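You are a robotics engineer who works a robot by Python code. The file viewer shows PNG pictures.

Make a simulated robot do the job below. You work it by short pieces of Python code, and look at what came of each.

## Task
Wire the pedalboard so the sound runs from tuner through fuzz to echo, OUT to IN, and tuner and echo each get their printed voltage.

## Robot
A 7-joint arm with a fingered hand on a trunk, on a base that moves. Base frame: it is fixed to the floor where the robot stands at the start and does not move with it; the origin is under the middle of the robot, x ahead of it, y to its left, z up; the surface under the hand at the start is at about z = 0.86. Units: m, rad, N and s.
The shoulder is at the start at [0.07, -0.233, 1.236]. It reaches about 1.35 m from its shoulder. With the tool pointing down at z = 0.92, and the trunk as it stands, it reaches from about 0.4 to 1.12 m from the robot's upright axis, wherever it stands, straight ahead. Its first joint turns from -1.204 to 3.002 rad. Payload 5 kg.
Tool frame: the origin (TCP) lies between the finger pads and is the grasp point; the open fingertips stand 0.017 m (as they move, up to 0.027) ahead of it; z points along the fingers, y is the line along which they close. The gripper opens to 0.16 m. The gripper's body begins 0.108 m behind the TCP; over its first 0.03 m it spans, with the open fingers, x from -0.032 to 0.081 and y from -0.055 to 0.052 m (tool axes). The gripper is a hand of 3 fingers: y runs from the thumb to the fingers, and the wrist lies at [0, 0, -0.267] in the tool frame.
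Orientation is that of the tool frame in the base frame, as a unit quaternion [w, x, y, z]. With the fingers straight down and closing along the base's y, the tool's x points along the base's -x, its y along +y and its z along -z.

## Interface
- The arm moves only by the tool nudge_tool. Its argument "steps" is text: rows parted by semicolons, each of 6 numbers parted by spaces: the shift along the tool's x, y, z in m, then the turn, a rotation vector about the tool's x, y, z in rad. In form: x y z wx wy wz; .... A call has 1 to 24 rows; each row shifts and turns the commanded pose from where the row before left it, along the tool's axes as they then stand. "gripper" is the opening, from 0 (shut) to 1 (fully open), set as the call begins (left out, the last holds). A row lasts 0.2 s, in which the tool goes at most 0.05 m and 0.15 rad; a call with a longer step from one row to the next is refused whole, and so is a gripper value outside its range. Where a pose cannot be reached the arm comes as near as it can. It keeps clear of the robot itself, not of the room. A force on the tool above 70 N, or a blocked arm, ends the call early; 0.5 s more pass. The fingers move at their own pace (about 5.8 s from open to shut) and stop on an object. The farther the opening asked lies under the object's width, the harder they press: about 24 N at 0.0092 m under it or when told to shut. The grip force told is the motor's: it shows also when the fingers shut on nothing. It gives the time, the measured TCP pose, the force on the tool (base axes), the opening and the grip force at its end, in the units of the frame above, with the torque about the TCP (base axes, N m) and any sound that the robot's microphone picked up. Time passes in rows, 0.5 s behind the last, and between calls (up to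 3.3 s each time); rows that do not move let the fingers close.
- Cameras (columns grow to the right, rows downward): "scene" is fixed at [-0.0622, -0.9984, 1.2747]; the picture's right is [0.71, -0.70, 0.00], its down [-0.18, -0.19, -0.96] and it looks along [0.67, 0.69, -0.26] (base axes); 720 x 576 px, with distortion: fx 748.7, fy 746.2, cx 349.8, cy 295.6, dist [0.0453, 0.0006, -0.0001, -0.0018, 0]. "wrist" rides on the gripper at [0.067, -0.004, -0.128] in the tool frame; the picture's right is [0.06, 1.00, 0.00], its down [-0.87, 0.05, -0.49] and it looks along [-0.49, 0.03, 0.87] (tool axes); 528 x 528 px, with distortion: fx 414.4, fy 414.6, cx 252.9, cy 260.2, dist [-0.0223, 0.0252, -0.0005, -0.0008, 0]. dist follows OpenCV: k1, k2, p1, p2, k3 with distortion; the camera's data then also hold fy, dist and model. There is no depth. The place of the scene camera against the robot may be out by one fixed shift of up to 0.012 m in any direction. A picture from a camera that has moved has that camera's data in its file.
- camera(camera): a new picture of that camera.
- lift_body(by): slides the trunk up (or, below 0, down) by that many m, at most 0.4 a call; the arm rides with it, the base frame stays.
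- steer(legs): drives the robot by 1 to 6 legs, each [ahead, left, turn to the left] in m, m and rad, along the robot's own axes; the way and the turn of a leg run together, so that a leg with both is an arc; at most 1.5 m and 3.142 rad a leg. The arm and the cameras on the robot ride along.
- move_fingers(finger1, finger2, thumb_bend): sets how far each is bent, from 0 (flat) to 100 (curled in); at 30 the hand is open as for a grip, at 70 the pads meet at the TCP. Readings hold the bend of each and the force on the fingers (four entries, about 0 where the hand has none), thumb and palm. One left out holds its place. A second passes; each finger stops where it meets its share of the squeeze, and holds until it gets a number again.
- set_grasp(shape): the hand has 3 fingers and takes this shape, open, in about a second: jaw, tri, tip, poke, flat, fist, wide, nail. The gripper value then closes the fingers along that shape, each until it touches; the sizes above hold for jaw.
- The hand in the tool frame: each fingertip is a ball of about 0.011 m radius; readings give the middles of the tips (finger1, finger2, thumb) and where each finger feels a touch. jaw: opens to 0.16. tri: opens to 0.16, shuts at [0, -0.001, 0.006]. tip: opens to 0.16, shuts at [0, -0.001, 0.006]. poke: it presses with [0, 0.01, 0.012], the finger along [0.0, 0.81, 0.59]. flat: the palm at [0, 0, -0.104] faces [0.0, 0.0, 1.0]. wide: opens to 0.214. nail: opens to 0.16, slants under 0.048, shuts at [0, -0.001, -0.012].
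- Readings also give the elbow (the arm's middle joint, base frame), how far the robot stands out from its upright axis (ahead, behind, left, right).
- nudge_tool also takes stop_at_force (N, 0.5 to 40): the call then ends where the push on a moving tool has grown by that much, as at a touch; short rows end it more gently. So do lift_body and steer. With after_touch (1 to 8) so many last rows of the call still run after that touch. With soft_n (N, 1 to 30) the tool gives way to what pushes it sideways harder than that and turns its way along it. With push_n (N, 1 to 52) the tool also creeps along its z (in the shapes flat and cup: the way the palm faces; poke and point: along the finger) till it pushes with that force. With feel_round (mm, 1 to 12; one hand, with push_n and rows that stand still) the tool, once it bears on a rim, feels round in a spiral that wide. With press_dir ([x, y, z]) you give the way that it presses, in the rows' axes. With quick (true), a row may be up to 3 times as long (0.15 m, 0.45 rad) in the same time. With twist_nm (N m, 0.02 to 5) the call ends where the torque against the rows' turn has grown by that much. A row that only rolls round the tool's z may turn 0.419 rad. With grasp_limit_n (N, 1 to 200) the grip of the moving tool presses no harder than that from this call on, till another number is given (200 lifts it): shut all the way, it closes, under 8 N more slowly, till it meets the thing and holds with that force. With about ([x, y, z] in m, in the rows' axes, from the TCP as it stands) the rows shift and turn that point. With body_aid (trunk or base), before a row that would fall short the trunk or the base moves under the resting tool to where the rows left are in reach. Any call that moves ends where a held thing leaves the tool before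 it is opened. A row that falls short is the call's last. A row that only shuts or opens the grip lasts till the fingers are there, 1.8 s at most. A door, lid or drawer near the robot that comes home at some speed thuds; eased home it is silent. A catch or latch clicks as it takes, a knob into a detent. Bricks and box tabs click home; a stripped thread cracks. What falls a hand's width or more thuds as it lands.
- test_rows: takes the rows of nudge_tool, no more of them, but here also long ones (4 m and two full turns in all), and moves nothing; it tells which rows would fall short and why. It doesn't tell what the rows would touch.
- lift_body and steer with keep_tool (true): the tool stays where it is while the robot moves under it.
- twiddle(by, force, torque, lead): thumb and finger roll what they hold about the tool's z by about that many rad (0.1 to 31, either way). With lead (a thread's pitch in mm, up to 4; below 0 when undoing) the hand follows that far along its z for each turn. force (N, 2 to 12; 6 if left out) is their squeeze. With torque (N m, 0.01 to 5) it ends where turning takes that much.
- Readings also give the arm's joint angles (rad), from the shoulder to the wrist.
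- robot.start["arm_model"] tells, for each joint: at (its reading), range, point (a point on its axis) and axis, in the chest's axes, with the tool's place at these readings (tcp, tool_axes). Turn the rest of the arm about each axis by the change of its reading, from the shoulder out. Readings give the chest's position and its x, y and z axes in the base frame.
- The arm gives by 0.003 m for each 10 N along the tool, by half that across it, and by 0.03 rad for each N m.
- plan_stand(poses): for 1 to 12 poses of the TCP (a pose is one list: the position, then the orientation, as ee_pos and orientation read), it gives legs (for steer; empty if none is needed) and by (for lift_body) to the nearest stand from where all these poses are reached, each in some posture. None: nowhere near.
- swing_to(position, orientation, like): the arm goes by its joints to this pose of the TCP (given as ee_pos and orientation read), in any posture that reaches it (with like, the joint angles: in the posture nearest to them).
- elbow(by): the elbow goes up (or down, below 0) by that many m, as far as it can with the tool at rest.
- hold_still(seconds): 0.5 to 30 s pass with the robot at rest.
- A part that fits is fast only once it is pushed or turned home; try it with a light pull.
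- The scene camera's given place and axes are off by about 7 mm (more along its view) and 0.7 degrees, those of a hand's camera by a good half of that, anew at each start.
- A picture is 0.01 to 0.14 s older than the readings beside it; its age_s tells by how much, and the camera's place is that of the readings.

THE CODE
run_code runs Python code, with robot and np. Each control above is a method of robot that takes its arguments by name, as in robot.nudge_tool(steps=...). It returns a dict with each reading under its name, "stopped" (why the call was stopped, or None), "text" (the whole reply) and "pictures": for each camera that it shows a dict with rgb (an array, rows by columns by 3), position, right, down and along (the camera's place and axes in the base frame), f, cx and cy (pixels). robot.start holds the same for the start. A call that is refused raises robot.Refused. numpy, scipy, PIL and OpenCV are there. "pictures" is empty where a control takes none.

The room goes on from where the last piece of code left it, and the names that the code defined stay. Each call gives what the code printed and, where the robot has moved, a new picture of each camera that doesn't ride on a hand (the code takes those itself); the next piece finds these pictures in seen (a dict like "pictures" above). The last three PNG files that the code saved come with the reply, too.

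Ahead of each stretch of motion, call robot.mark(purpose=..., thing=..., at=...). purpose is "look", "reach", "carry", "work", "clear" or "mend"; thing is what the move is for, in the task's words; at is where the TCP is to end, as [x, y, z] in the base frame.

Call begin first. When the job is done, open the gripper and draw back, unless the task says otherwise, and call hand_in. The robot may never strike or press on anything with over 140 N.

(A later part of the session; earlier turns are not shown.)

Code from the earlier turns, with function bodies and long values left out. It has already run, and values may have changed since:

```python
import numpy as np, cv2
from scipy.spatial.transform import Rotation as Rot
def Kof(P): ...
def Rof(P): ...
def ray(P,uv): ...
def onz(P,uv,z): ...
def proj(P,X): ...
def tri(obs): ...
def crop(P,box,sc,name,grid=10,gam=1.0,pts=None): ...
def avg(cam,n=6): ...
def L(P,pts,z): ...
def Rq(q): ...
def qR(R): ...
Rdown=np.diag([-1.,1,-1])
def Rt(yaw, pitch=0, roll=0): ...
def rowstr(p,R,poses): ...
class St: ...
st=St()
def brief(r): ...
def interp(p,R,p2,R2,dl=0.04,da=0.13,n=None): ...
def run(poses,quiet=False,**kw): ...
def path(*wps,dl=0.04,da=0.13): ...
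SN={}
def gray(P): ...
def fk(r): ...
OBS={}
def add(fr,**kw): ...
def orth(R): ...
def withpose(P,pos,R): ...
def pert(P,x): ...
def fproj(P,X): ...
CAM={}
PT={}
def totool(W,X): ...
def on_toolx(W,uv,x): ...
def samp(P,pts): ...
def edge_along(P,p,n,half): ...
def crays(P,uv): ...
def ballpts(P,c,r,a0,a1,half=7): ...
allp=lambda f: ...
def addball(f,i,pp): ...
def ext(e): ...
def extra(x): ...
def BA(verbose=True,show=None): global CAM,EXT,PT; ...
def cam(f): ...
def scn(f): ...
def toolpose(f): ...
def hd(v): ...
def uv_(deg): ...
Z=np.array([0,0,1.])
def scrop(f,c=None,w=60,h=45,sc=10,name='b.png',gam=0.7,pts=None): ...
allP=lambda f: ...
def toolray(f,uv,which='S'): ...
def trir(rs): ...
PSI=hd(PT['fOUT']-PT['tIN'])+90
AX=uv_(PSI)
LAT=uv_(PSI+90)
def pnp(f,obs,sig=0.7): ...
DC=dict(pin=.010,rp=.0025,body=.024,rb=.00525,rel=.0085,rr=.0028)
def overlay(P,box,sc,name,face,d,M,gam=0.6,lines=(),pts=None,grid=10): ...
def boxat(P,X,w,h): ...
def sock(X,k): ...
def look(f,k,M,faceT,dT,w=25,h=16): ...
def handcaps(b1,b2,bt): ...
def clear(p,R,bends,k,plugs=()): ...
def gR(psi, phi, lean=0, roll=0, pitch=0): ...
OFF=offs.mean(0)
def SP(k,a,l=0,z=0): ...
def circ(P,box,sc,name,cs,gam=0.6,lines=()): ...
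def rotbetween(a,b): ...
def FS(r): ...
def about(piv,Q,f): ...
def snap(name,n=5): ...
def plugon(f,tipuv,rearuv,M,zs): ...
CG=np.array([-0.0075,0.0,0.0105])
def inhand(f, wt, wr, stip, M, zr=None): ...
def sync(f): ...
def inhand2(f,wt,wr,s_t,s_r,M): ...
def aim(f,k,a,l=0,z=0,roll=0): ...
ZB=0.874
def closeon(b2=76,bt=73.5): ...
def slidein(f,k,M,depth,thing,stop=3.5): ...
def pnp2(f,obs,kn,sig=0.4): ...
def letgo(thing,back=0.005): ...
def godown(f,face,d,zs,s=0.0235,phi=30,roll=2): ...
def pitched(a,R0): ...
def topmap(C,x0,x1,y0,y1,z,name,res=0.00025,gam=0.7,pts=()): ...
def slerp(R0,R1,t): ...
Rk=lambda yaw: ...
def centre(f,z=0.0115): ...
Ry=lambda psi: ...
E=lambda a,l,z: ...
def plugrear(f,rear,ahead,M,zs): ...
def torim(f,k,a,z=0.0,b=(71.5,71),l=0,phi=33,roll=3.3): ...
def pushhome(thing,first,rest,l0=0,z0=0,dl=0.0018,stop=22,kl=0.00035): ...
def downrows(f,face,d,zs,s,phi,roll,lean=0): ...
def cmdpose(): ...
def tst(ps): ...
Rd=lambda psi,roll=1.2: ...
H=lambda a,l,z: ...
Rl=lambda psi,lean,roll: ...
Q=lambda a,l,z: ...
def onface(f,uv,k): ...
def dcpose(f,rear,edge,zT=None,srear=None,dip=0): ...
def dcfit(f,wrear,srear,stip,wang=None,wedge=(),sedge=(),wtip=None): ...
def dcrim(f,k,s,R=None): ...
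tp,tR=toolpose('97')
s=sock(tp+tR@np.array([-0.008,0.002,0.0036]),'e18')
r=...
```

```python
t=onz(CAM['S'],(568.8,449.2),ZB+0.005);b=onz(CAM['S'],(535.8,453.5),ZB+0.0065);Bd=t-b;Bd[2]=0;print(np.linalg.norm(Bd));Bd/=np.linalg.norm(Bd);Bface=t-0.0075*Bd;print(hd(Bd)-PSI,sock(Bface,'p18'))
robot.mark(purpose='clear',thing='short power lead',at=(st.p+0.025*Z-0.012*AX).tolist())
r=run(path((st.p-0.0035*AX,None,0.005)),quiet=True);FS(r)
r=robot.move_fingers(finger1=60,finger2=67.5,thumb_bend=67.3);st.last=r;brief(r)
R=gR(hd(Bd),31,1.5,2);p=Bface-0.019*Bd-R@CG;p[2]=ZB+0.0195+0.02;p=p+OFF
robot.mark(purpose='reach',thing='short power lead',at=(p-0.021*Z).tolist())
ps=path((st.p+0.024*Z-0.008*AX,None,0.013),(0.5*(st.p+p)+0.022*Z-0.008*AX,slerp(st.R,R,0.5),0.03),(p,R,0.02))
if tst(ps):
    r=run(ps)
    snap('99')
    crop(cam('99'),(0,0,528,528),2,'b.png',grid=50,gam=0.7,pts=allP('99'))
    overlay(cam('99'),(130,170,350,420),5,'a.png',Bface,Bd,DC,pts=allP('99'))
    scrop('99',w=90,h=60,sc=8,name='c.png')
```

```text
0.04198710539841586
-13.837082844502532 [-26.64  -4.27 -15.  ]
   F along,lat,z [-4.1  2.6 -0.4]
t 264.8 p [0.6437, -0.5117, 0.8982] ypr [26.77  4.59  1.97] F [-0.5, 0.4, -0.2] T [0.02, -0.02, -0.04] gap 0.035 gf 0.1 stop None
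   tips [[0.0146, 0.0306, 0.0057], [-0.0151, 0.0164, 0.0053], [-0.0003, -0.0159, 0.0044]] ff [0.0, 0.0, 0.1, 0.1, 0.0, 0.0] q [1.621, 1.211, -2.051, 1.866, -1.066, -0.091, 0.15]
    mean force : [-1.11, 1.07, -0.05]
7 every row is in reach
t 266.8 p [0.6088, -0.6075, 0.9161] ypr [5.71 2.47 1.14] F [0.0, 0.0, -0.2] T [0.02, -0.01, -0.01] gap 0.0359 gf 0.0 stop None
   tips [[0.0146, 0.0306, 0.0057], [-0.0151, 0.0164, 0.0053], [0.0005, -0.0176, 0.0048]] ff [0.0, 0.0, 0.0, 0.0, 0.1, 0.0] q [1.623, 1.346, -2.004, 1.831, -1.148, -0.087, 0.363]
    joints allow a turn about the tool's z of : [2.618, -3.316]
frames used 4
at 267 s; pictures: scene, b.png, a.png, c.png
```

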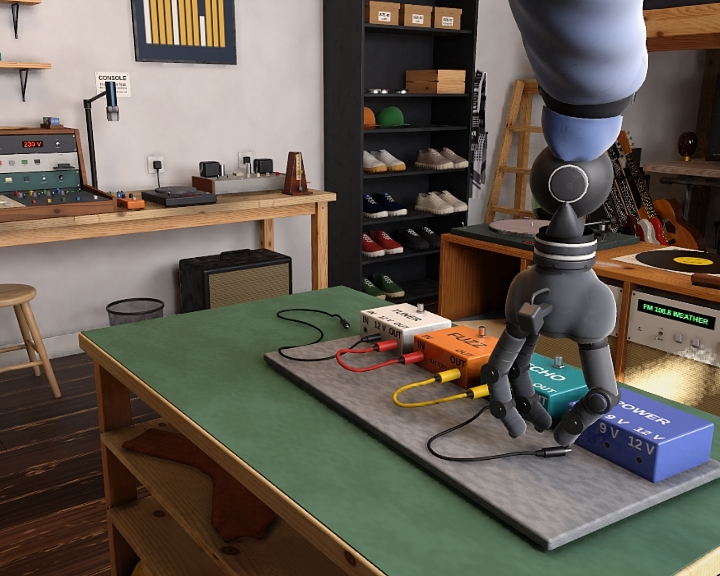

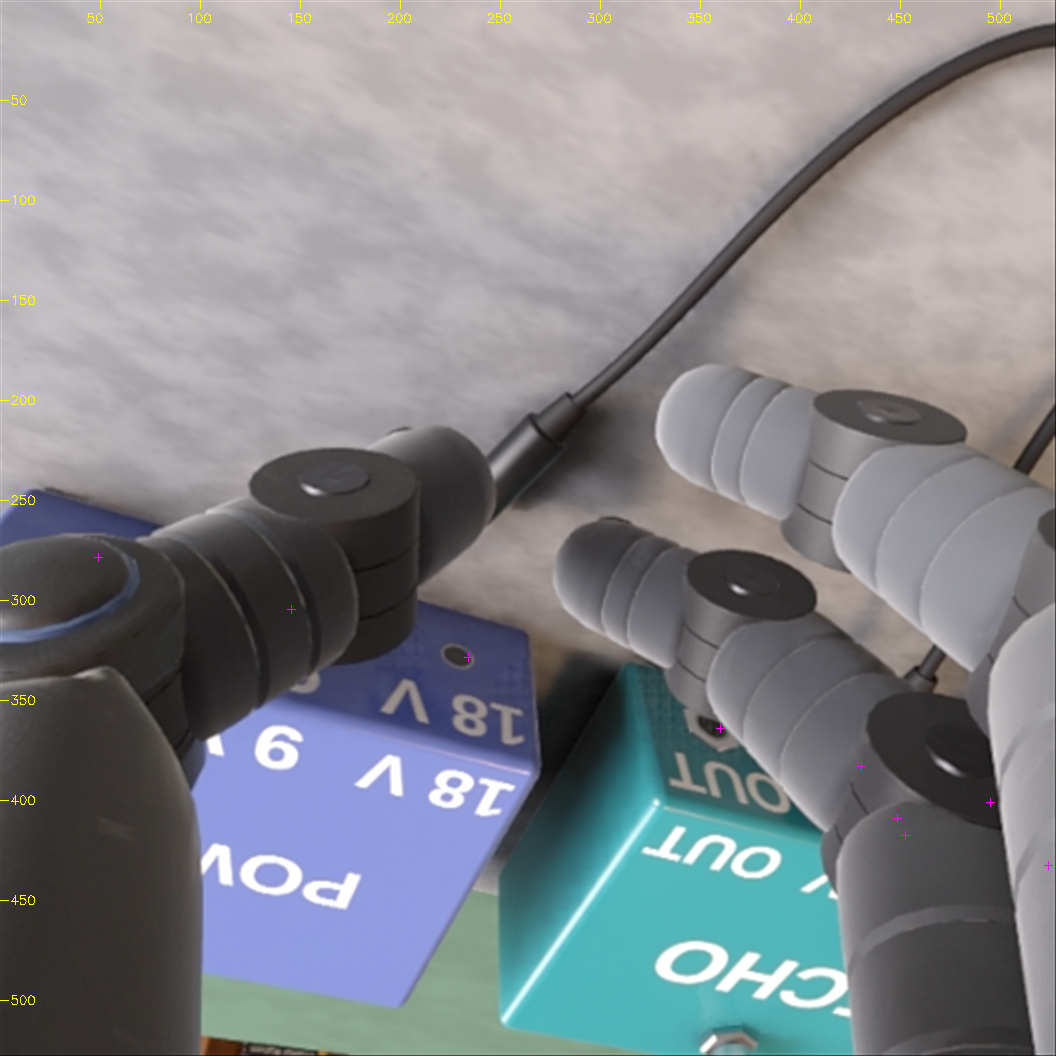

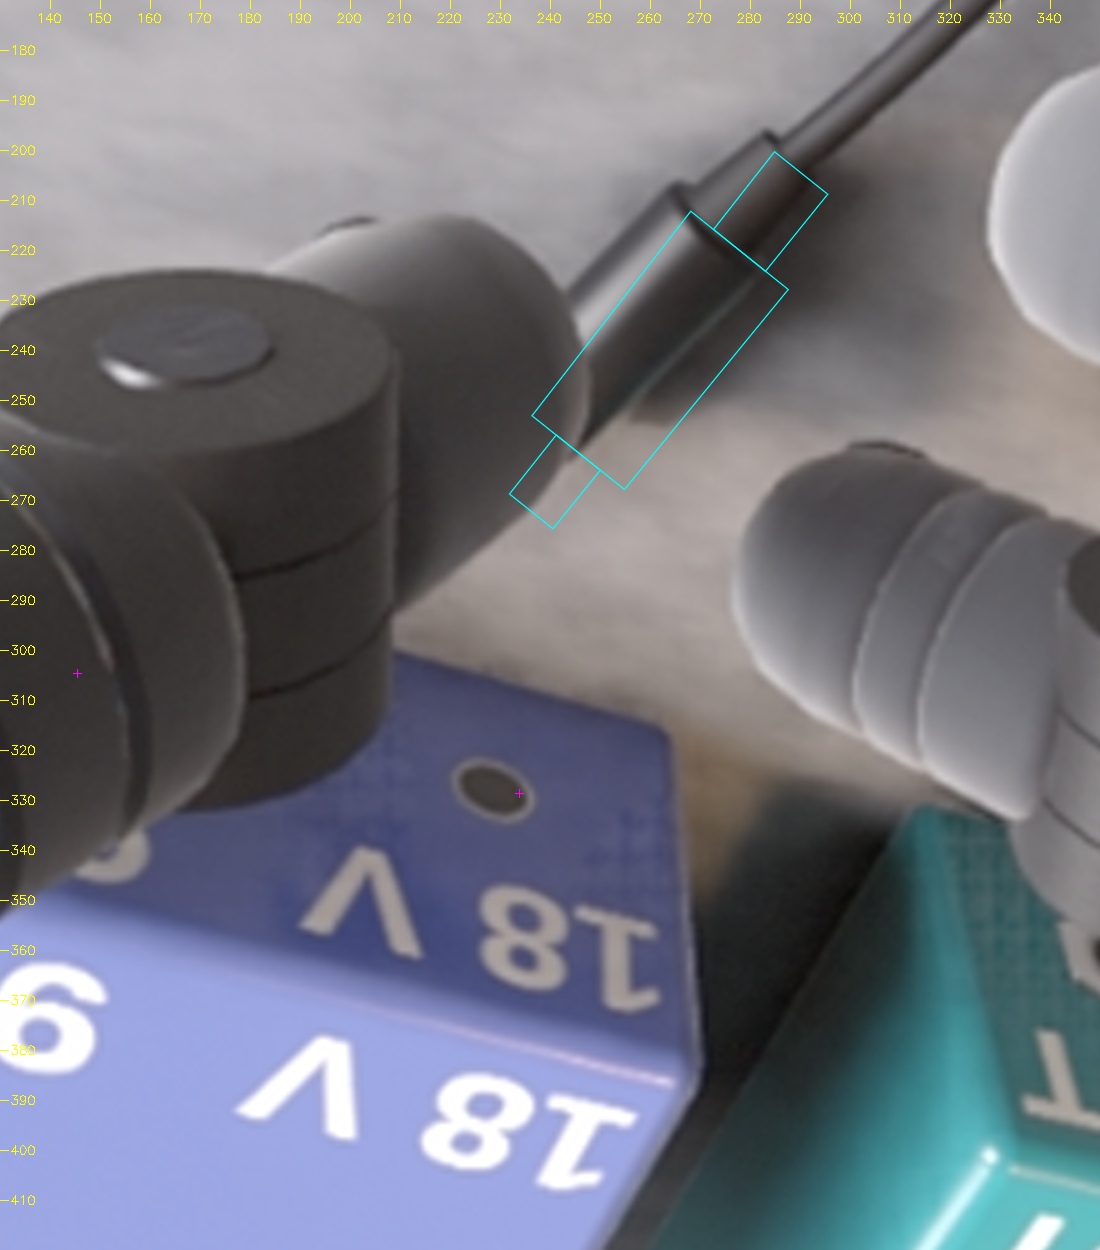

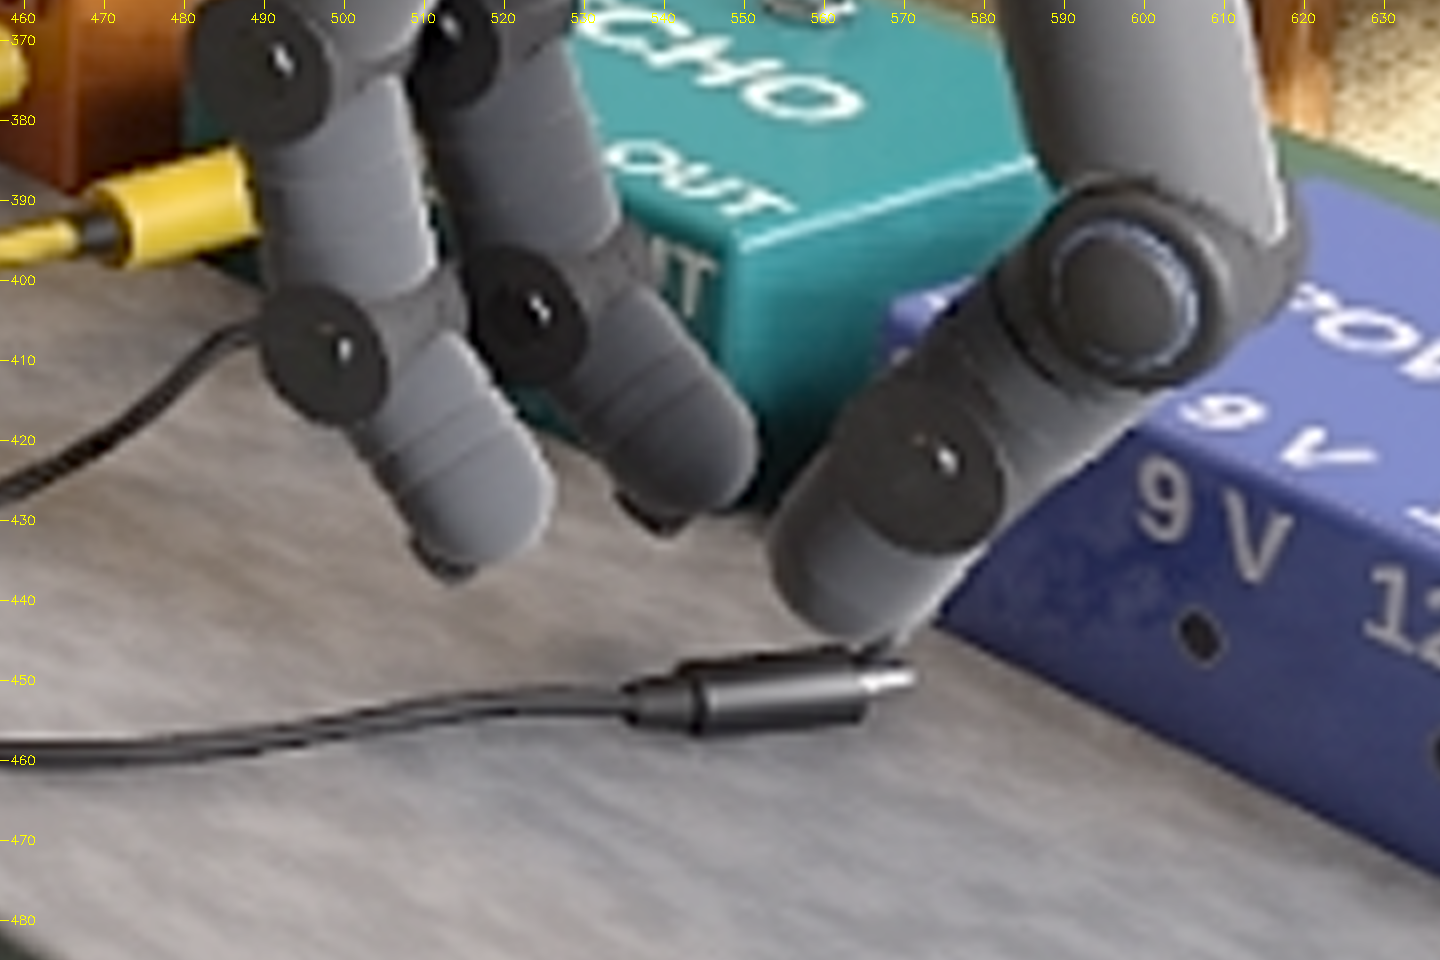

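```python
pnp2('99',dict(p18=(228.6,328)),[((167.3,239.2),.0128,(572.3,424.3))],sig=.3)
b,e=tri([(cam('99'),(288,201.3)),(CAM['S'],(535.8,453.3))]);print(sock(b,'p18'),e)
Bface,Bd=plugrear('99',(288,201.3),(236.3,251.3),DC,ZB);print(sock(Bface,'p18'))
overlay(cam('99'),(200,170,330,290),7,'b.png',Bface,Bd,DC)
ps=downrows('99',Bface,Bd,ZB,0.0182,31,2,1.5)
r=run(ps,stop_at_force=3.0)
snap('100')
overlay(cam('100'),(100,190,350,440),5,'a.png',Bface,Bd,DC,pts=np.r_[allP('100'),centre('100',0.0135)])
```

```text
pnp [ 0.0018  0.0003  0.0001  0.0003  0.0024 -0.0008] [ 0.3 -0.1 -0.6  0.2]
[-60.33   3.8  -13.12] [0.0, 0.0]
heading -33.3 dist 31.8
[-29.54  -7.78 -14.75]
t 269.0 p [0.6043, -0.6054, 0.8955] ypr [-2.31  2.28  0.73] F [0.1, -0.1, -0.6] T [-0.03, -0.01, 0.0] gap 0.0369 gf 0.0 stop stopped in row 9: the force on the tool changed by as much as was asked; the commanded pose now lies on the row's line, as far along as the tool got
   tips [[0.0146, 0.0306, 0.0057], [-0.0151, 0.0164, 0.0053], [0.0003, -0.0195, 0.0052]] ff [0.0, 0.0, 0.1, 0.0, 0.0, 0.0] q [1.635, 1.33, -2.063, 1.833, -1.108, -0.11, 0.518]
    joints allow a turn about the tool's z of : [2.443, -3.491]
    stopped in row 9 : the force on the tool changed by as much as was asked; the commanded pose now lies on the row's line, as far along as the tool got
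frames used 4
at 269 s; pictures: scene, b.png, a.png
```

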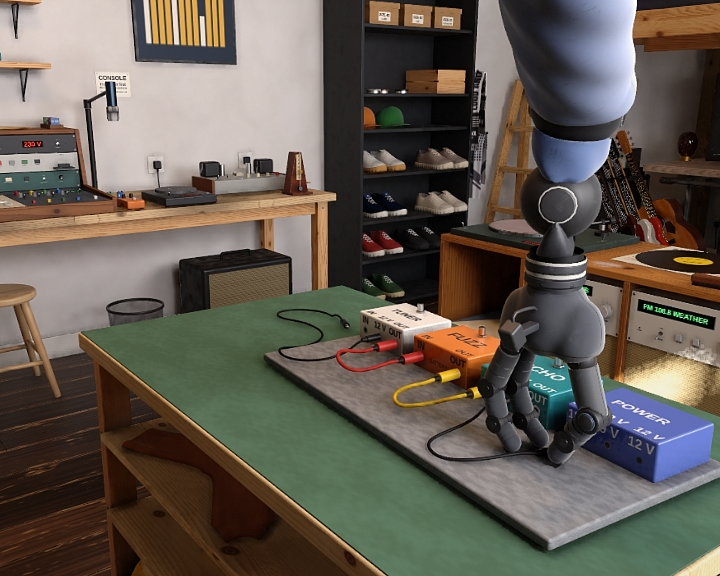

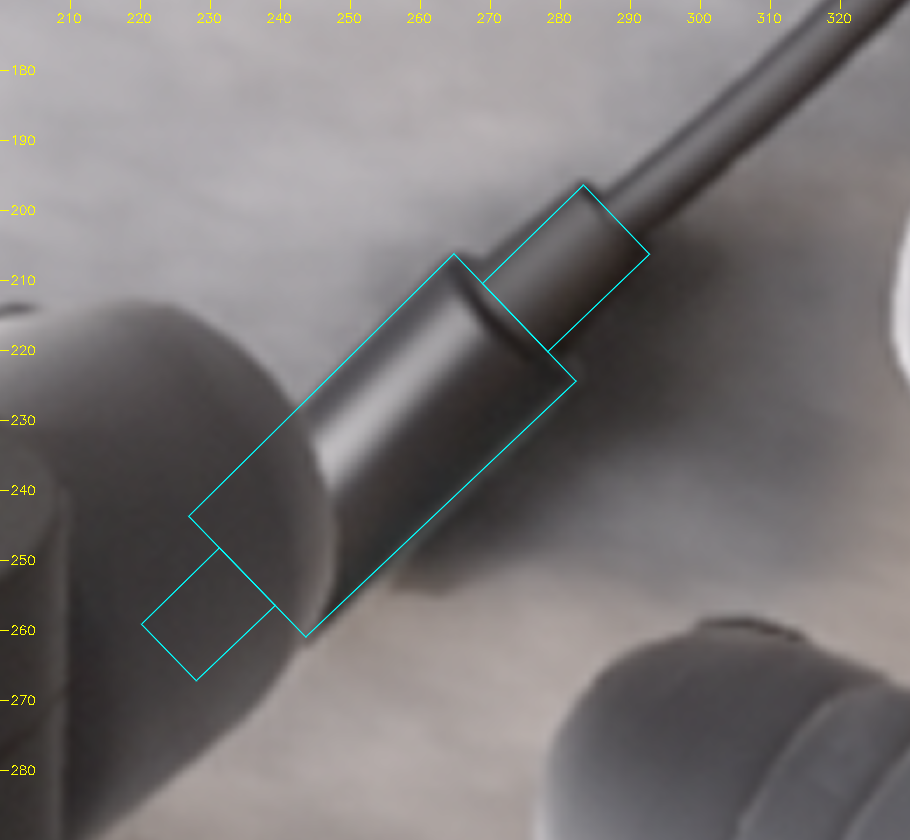

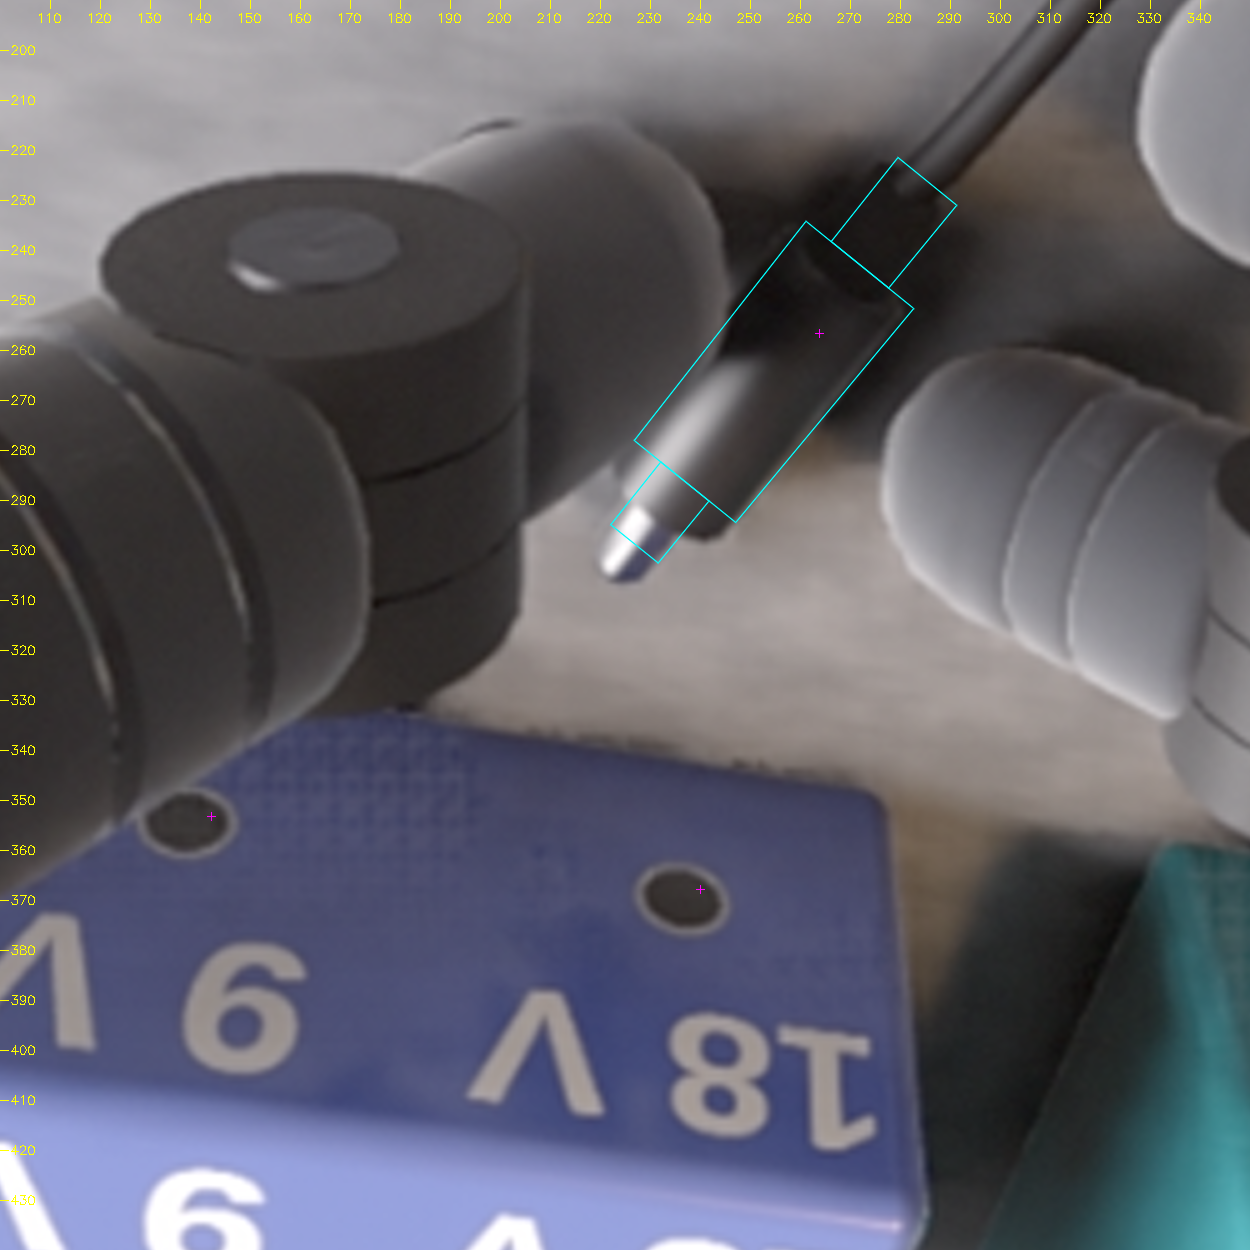

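```python
crop(SN['100'][0],(60,200,400,520),3,'a.png',gam=0.6,grid=20)
scrop('100',w=70,h=50,sc=8,name='b.png')
```

```text
at 269 s; pictures: a.png, b.png
```

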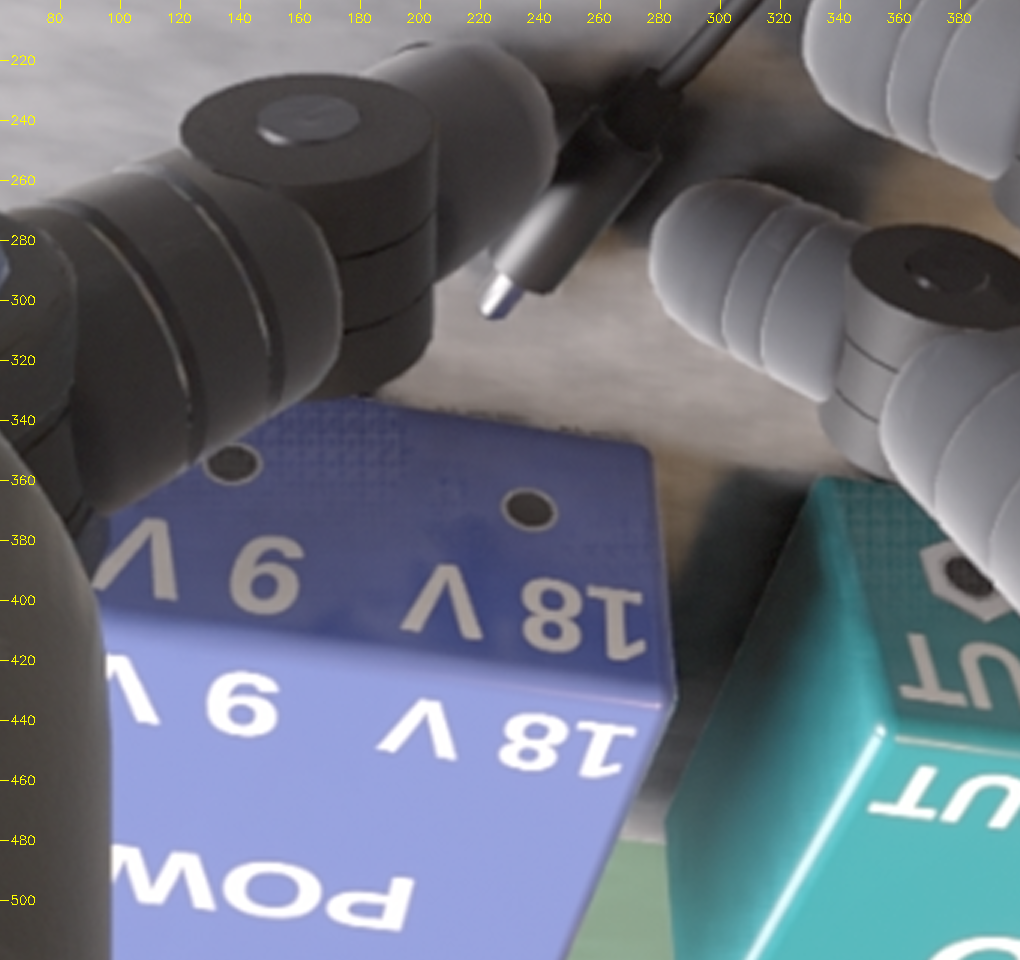

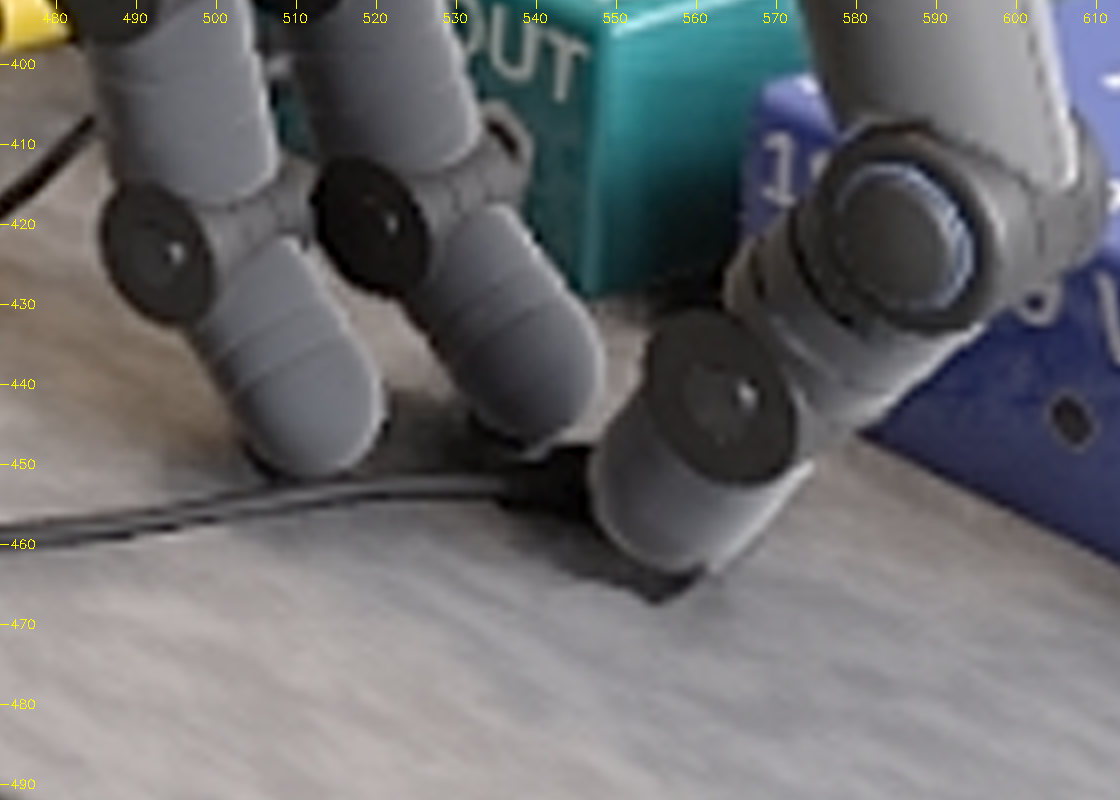

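```python
pnp('100',dict(p18=(236.6,369.8),p9=(137.4,354.4)),0.4)
PT['p8a']=onface('100',(243.8,399.8),'p18');PT['p8b']=onface('100',(244,410.2),'p18');PT['p9h']=onface('100',(148.2,395),'p18')
for k in('p8a','p8b','p9h'):print(k,sock(PT[k],'p18'))
print('e8',sock(PT['e8a'],'e18'),sock(PT['e8b'],'e18'))
print(st.p,st.last['ee_pos'],st.last['wrist_force'])
r=run(path((st.p-0.002*Z-0.0006*st.R[:,1],None)),quiet=True);print(r['wrist_force'],r['ee_pos'])
r=robot.move_fingers(finger2=73.8,thumb_bend=73.2);st.last=r;brief(r)
snap('101');crop(SN['101'][0],(120,170,380,430),4,'a.png',gam=0.55,grid=20);scrop('101',w=60,h=45,sc=9)
```

```text
pnp [ 0.0011 -0.0002  0.0013  0.0009  0.0014 -0.0018] [[-0.2, -0.3], [0.2, 0.3]]
p8a [-0.    3.13 14.88]
p8b [ 0.    3.22 19.65]
p9h [  0.   -31.99  18.99]
e8 [-0.    3.09 14.93] [ 0.    2.98 19.54]
[ 0.6043 -0.6054  0.8955] [0.6043, -0.6054, 0.8955] [0.1, -0.1, -0.6]
[0.5, -1.5, 4.4] [0.6043, -0.6056, 0.895]
t 270.9 p [0.6044, -0.6051, 0.8952] ypr [-2.31  2.28  0.73] F [-0.6, -0.1, 4.5] T [0.01, -0.02, 0.01] gap 0.0243 gf 10.1 stop None
   tips [[0.0146, 0.0306, 0.0057], [-0.0155, 0.0098, 0.0031], [-0.0004, -0.0053, 0.0024]] ff [0.0, 9.4, 0.0, 0.0, 11.1, 0.0] q [1.634, 1.33, -2.063, 1.833, -1.107, -0.11, 0.517]
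    mean force : [0.02, -0.27, 5.08]
    touch : [None, [-0.0087, 0.0064, 0.0154], [-0.0038, -0.0006, 0.0099]]
at 271 s; pictures: scene, a.png, b.png
```

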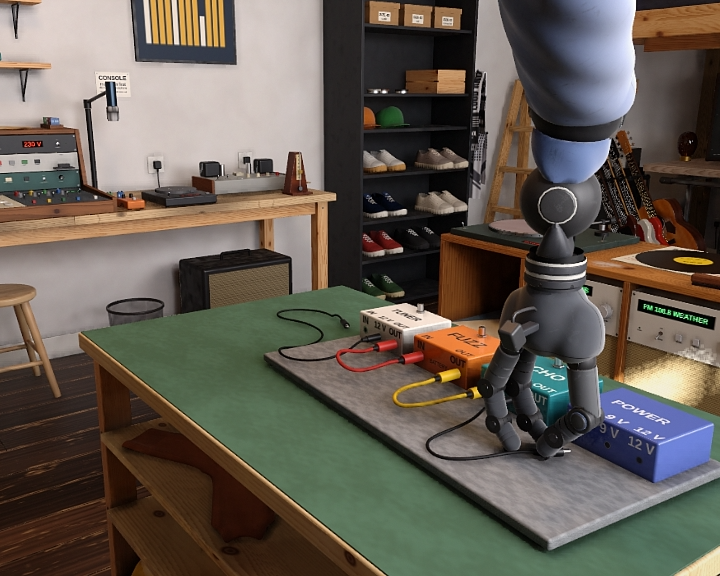

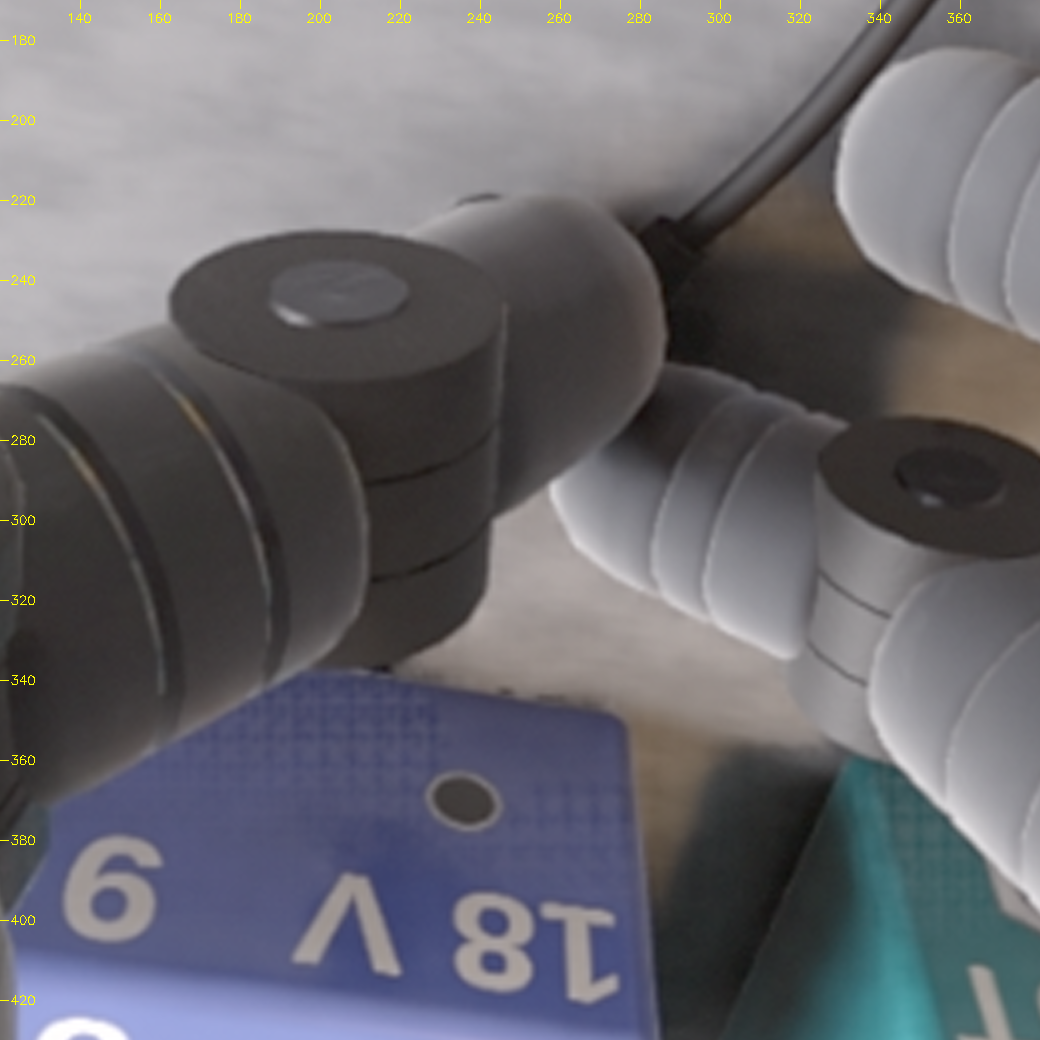

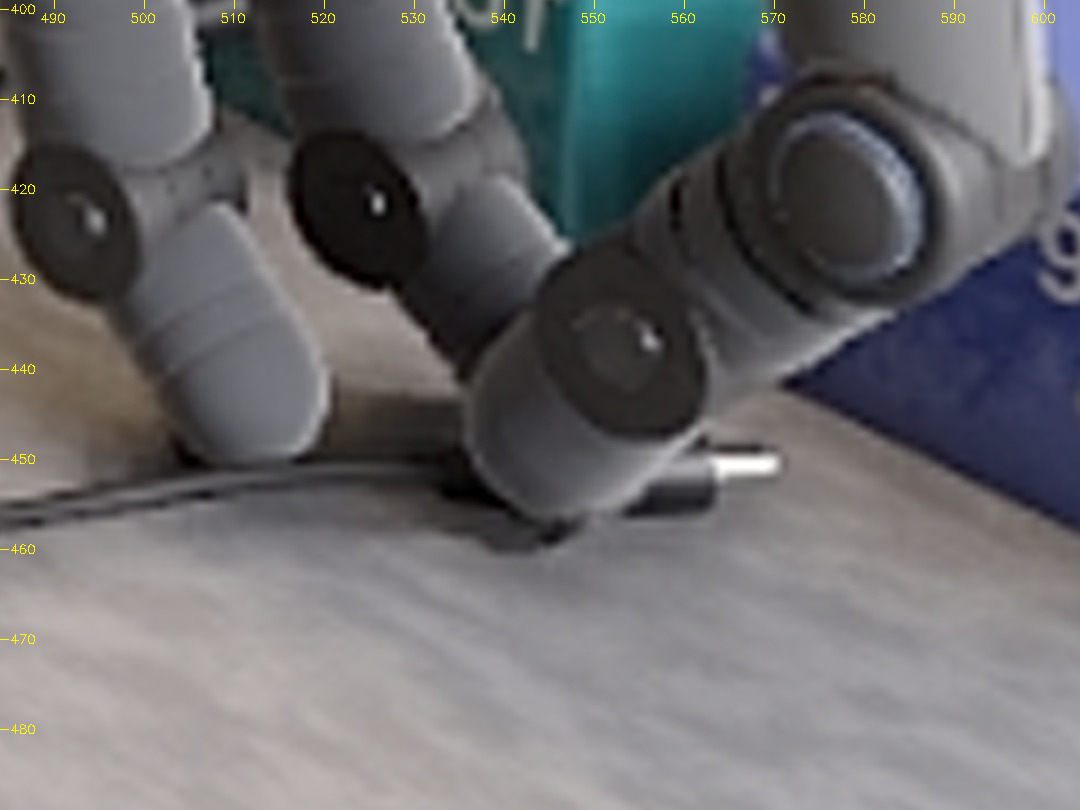

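```python
robot.mark(purpose='carry',thing='short power lead',at=(SP('p18',-28,0,14)).tolist())
r=run(path((st.p+0.004*Z,None,0.002),(st.p+0.0155*Z+0.001*AX+0.002*LAT,None,0.004)))
snap('102');crop(SN['102'][0],(120,170,380,430),4,'a.png',gam=0.5,grid=20);scrop('102',w=40,h=30,sc=14,gam=0.55)
```

```text
t 272.4 p [0.6069, -0.6027, 0.9097] ypr [-2.31  2.28  0.73] F [0.8, -1.3, -0.4] T [-0.03, 0.03, 0.02] gap 0.0236 gf 9.3 stop None
   tips [[0.0146, 0.0306, 0.0057], [-0.0155, 0.0098, 0.0031], [-0.0004, -0.0053, 0.0024]] ff [0.1, 9.7, 0.1, 0.0, 9.8, 0.1] q [1.648, 1.335, -2.047, 1.845, -1.136, -0.106, 0.525]
    touch : [None, [-0.0091, 0.0061, 0.0145], [-0.0041, -0.0004, 0.0109]]
    joints allow a turn about the tool's z of : [2.443, -3.491]
at 272 s; pictures: scene, a.png, b.png
```

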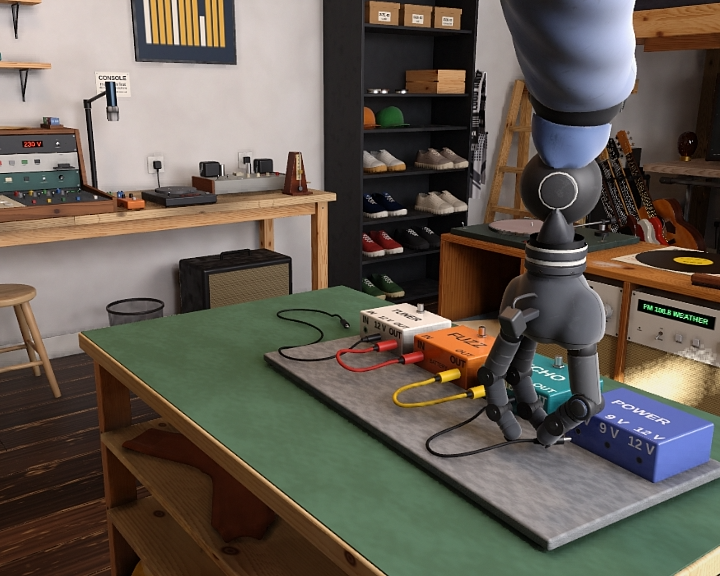

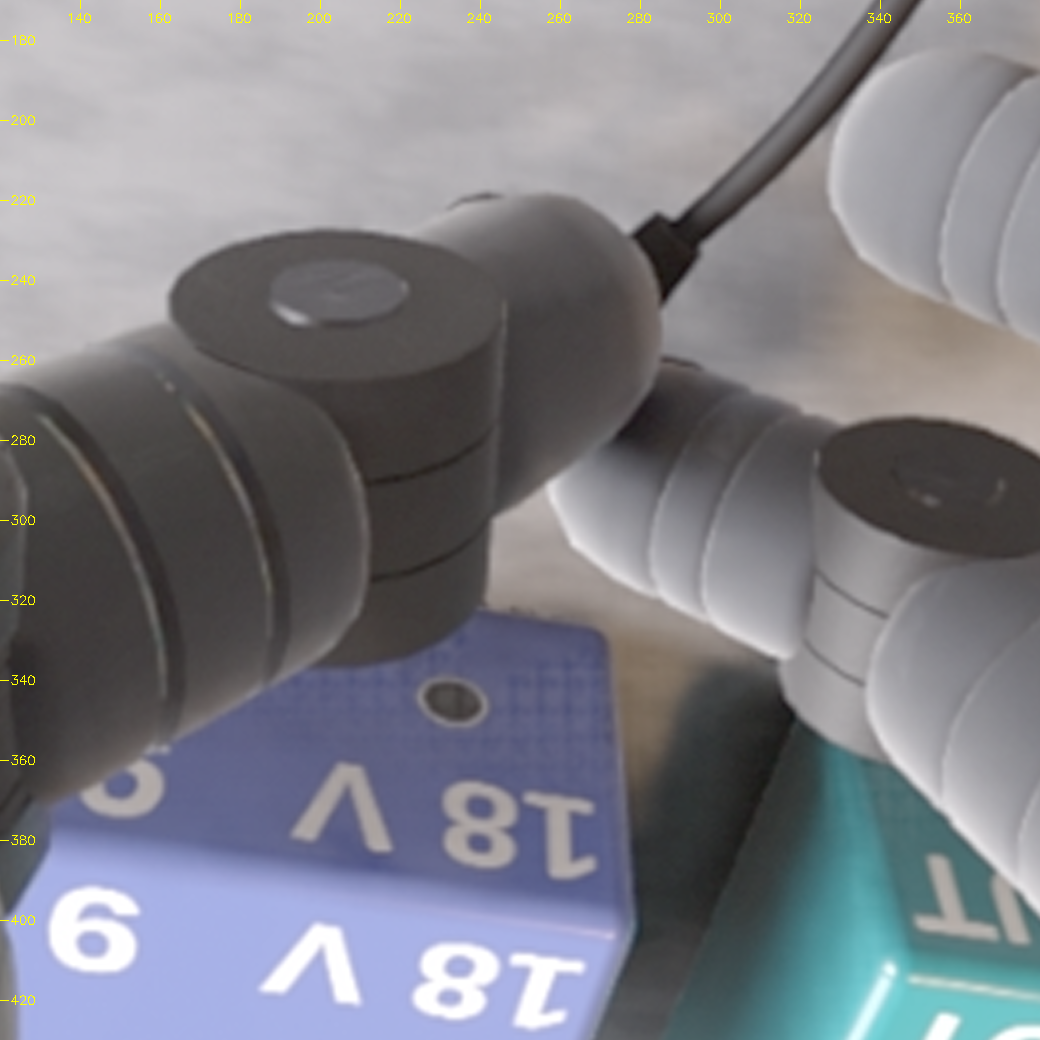

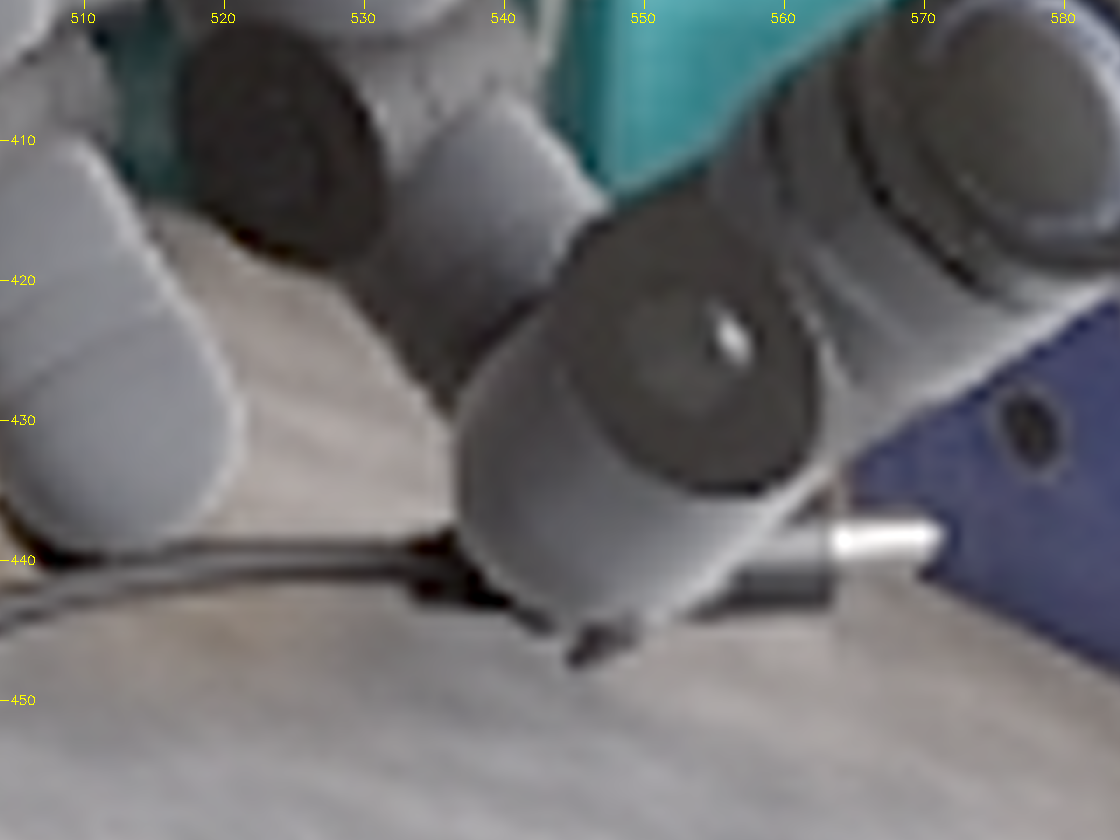

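```python
SN['102']=(SN['102'][0],avg('scene',8))
crop(SN['102'][0],(260,200,320,260),16,'a.png',gam=0.45,grid=5);crop(SN['102'][1],(525,420,585,455),20,'b.png',gam=0.6,grid=5)
print({k:v for k,v in OBS.items() if k in('p18','e18','p12')})
print(fproj(CAM['S'],PT['p18']),fproj(CAM['S'],PT['p12']),fproj(CAM['S'],PT['p9']))
```

```text
{'e18': {'S': (511.2, 398.9), '59': (174.3, 116.3), '67': (179.3, 364.6), '85': (225.2, 307.3)}, 'p18': {'S': (577.6, 430.7), '99': (228.6, 328), '100': (236.6, 369.8)}, 'p12': {'S': (639, 459.7)}}
[[577.6 430.7]] [[639.  459.7]] [[607.  444.6]]
at 272 s; pictures: a.png, b.png
```

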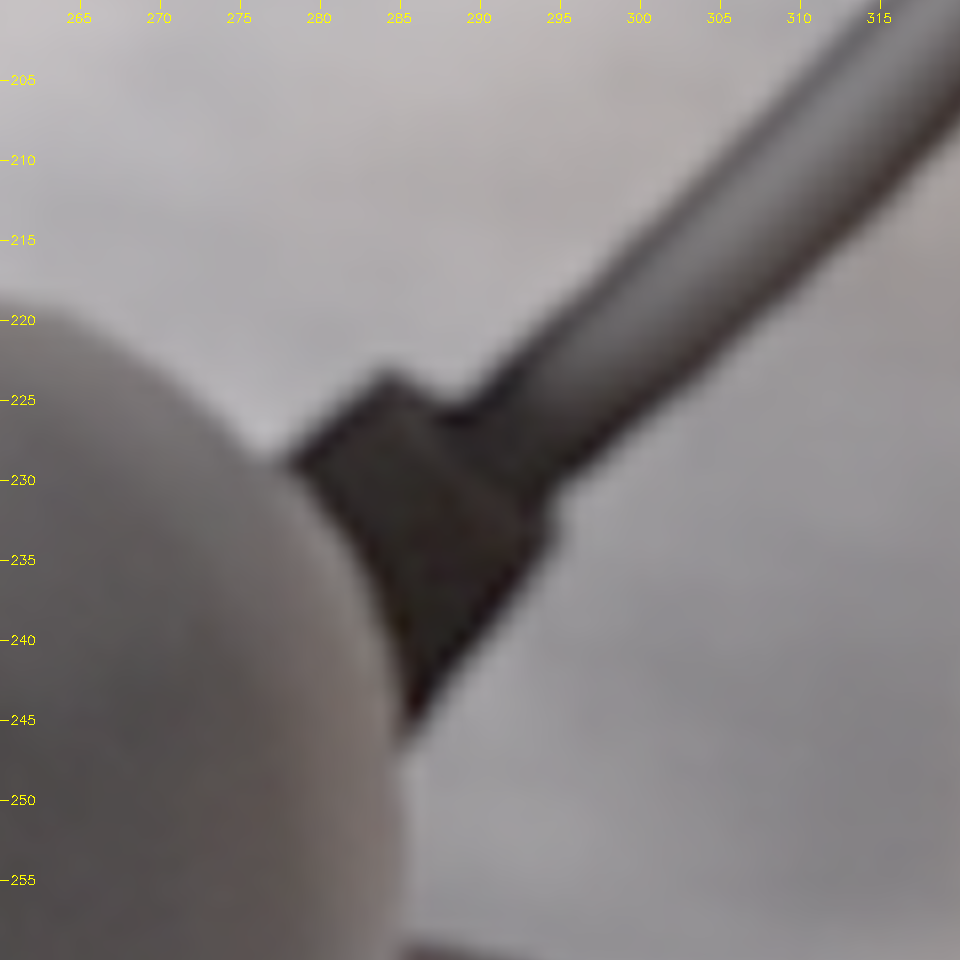

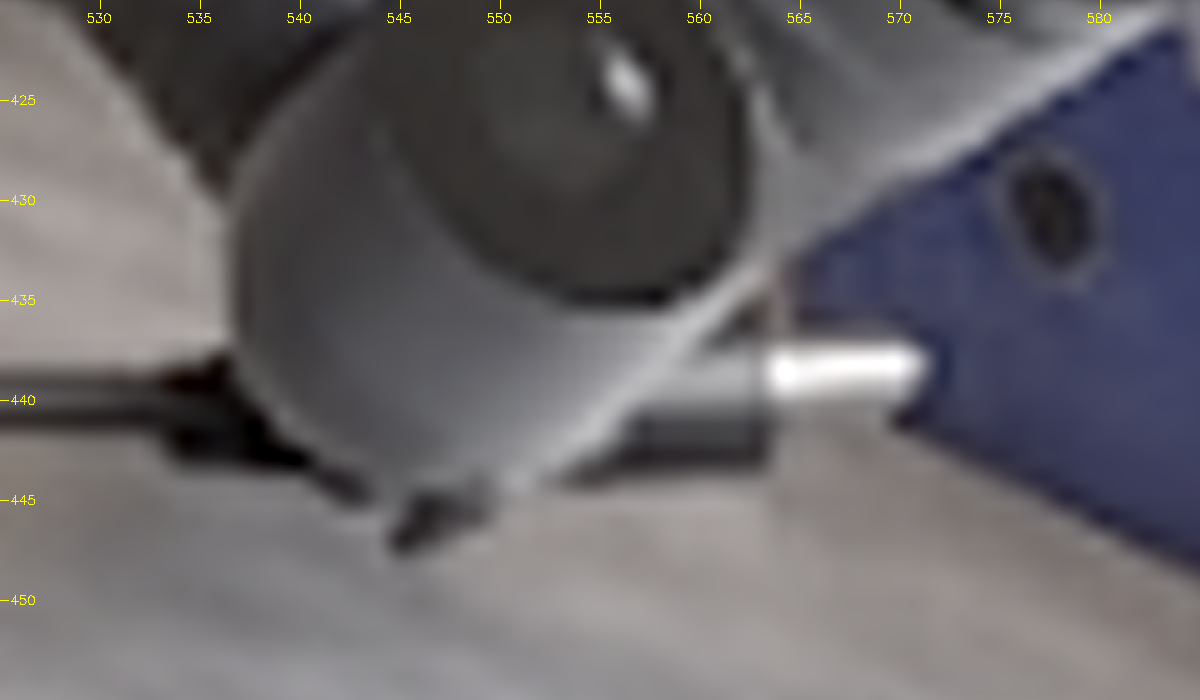

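```python
pnp2('102',dict(p18=(233.2,345.2)),[((205,243),.0128,(553.1,425.3))])
print(fproj(cam('102'),np.array([PT['p8a'],PT['p8b']])))
faceT,dT=dcfit('102',(289.8,227.8),(533.2,440.7),(569.5,438.7),wang=42.5,sedge=[(560,443.9),(556,444.1)])
print(faceT,dT)
look('102','p18',DC,faceT,dT)
p,R=aim('102','p18',-14,0,-0.5);print(p,(p-st.p)@np.array([AX,LAT,Z]).T*1000,Rot.from_matrix(R@Rdown).as_euler('ZYX',degrees=True))
tp,tR=toolpose('102');print(st.p-tp)
print(clear(p-(st.p-tp)+0.009*AX,R,(60,73.8,73.2),'p18'))
```

```text
pnp [ 0.001   0.0006 -0.0001  0.0002  0.0014 -0.0006] [ 0.3 -0.2 -0.5  0.4]
[[239.9043 371.6089]
 [239.9912 380.581 ]]
rear [ 4.8387  8.5984 13.9399] phi,dip [35.4096  0.5286] res [-0.2  0.1  0.1  0.2 -1.1 -0.3  0.7  0.  -0.1  0.1]
[-0.0216 -0.0102  0.0142] [-0.815  -0.5794  0.0092]
face [-31.29  -5.74   0.43] dir [-26.2   1. ]
[ 0.6214 -0.6128  0.9085] [17.1404 -5.2586 -0.4933] [23.8811 -1.3335  1.1217]
[-0.0008 -0.0019  0.0011]
{'box': (2.8, 'th'), 'board': (13.8, 'th')}
at 272 s; pictures: a.png, b.png
```

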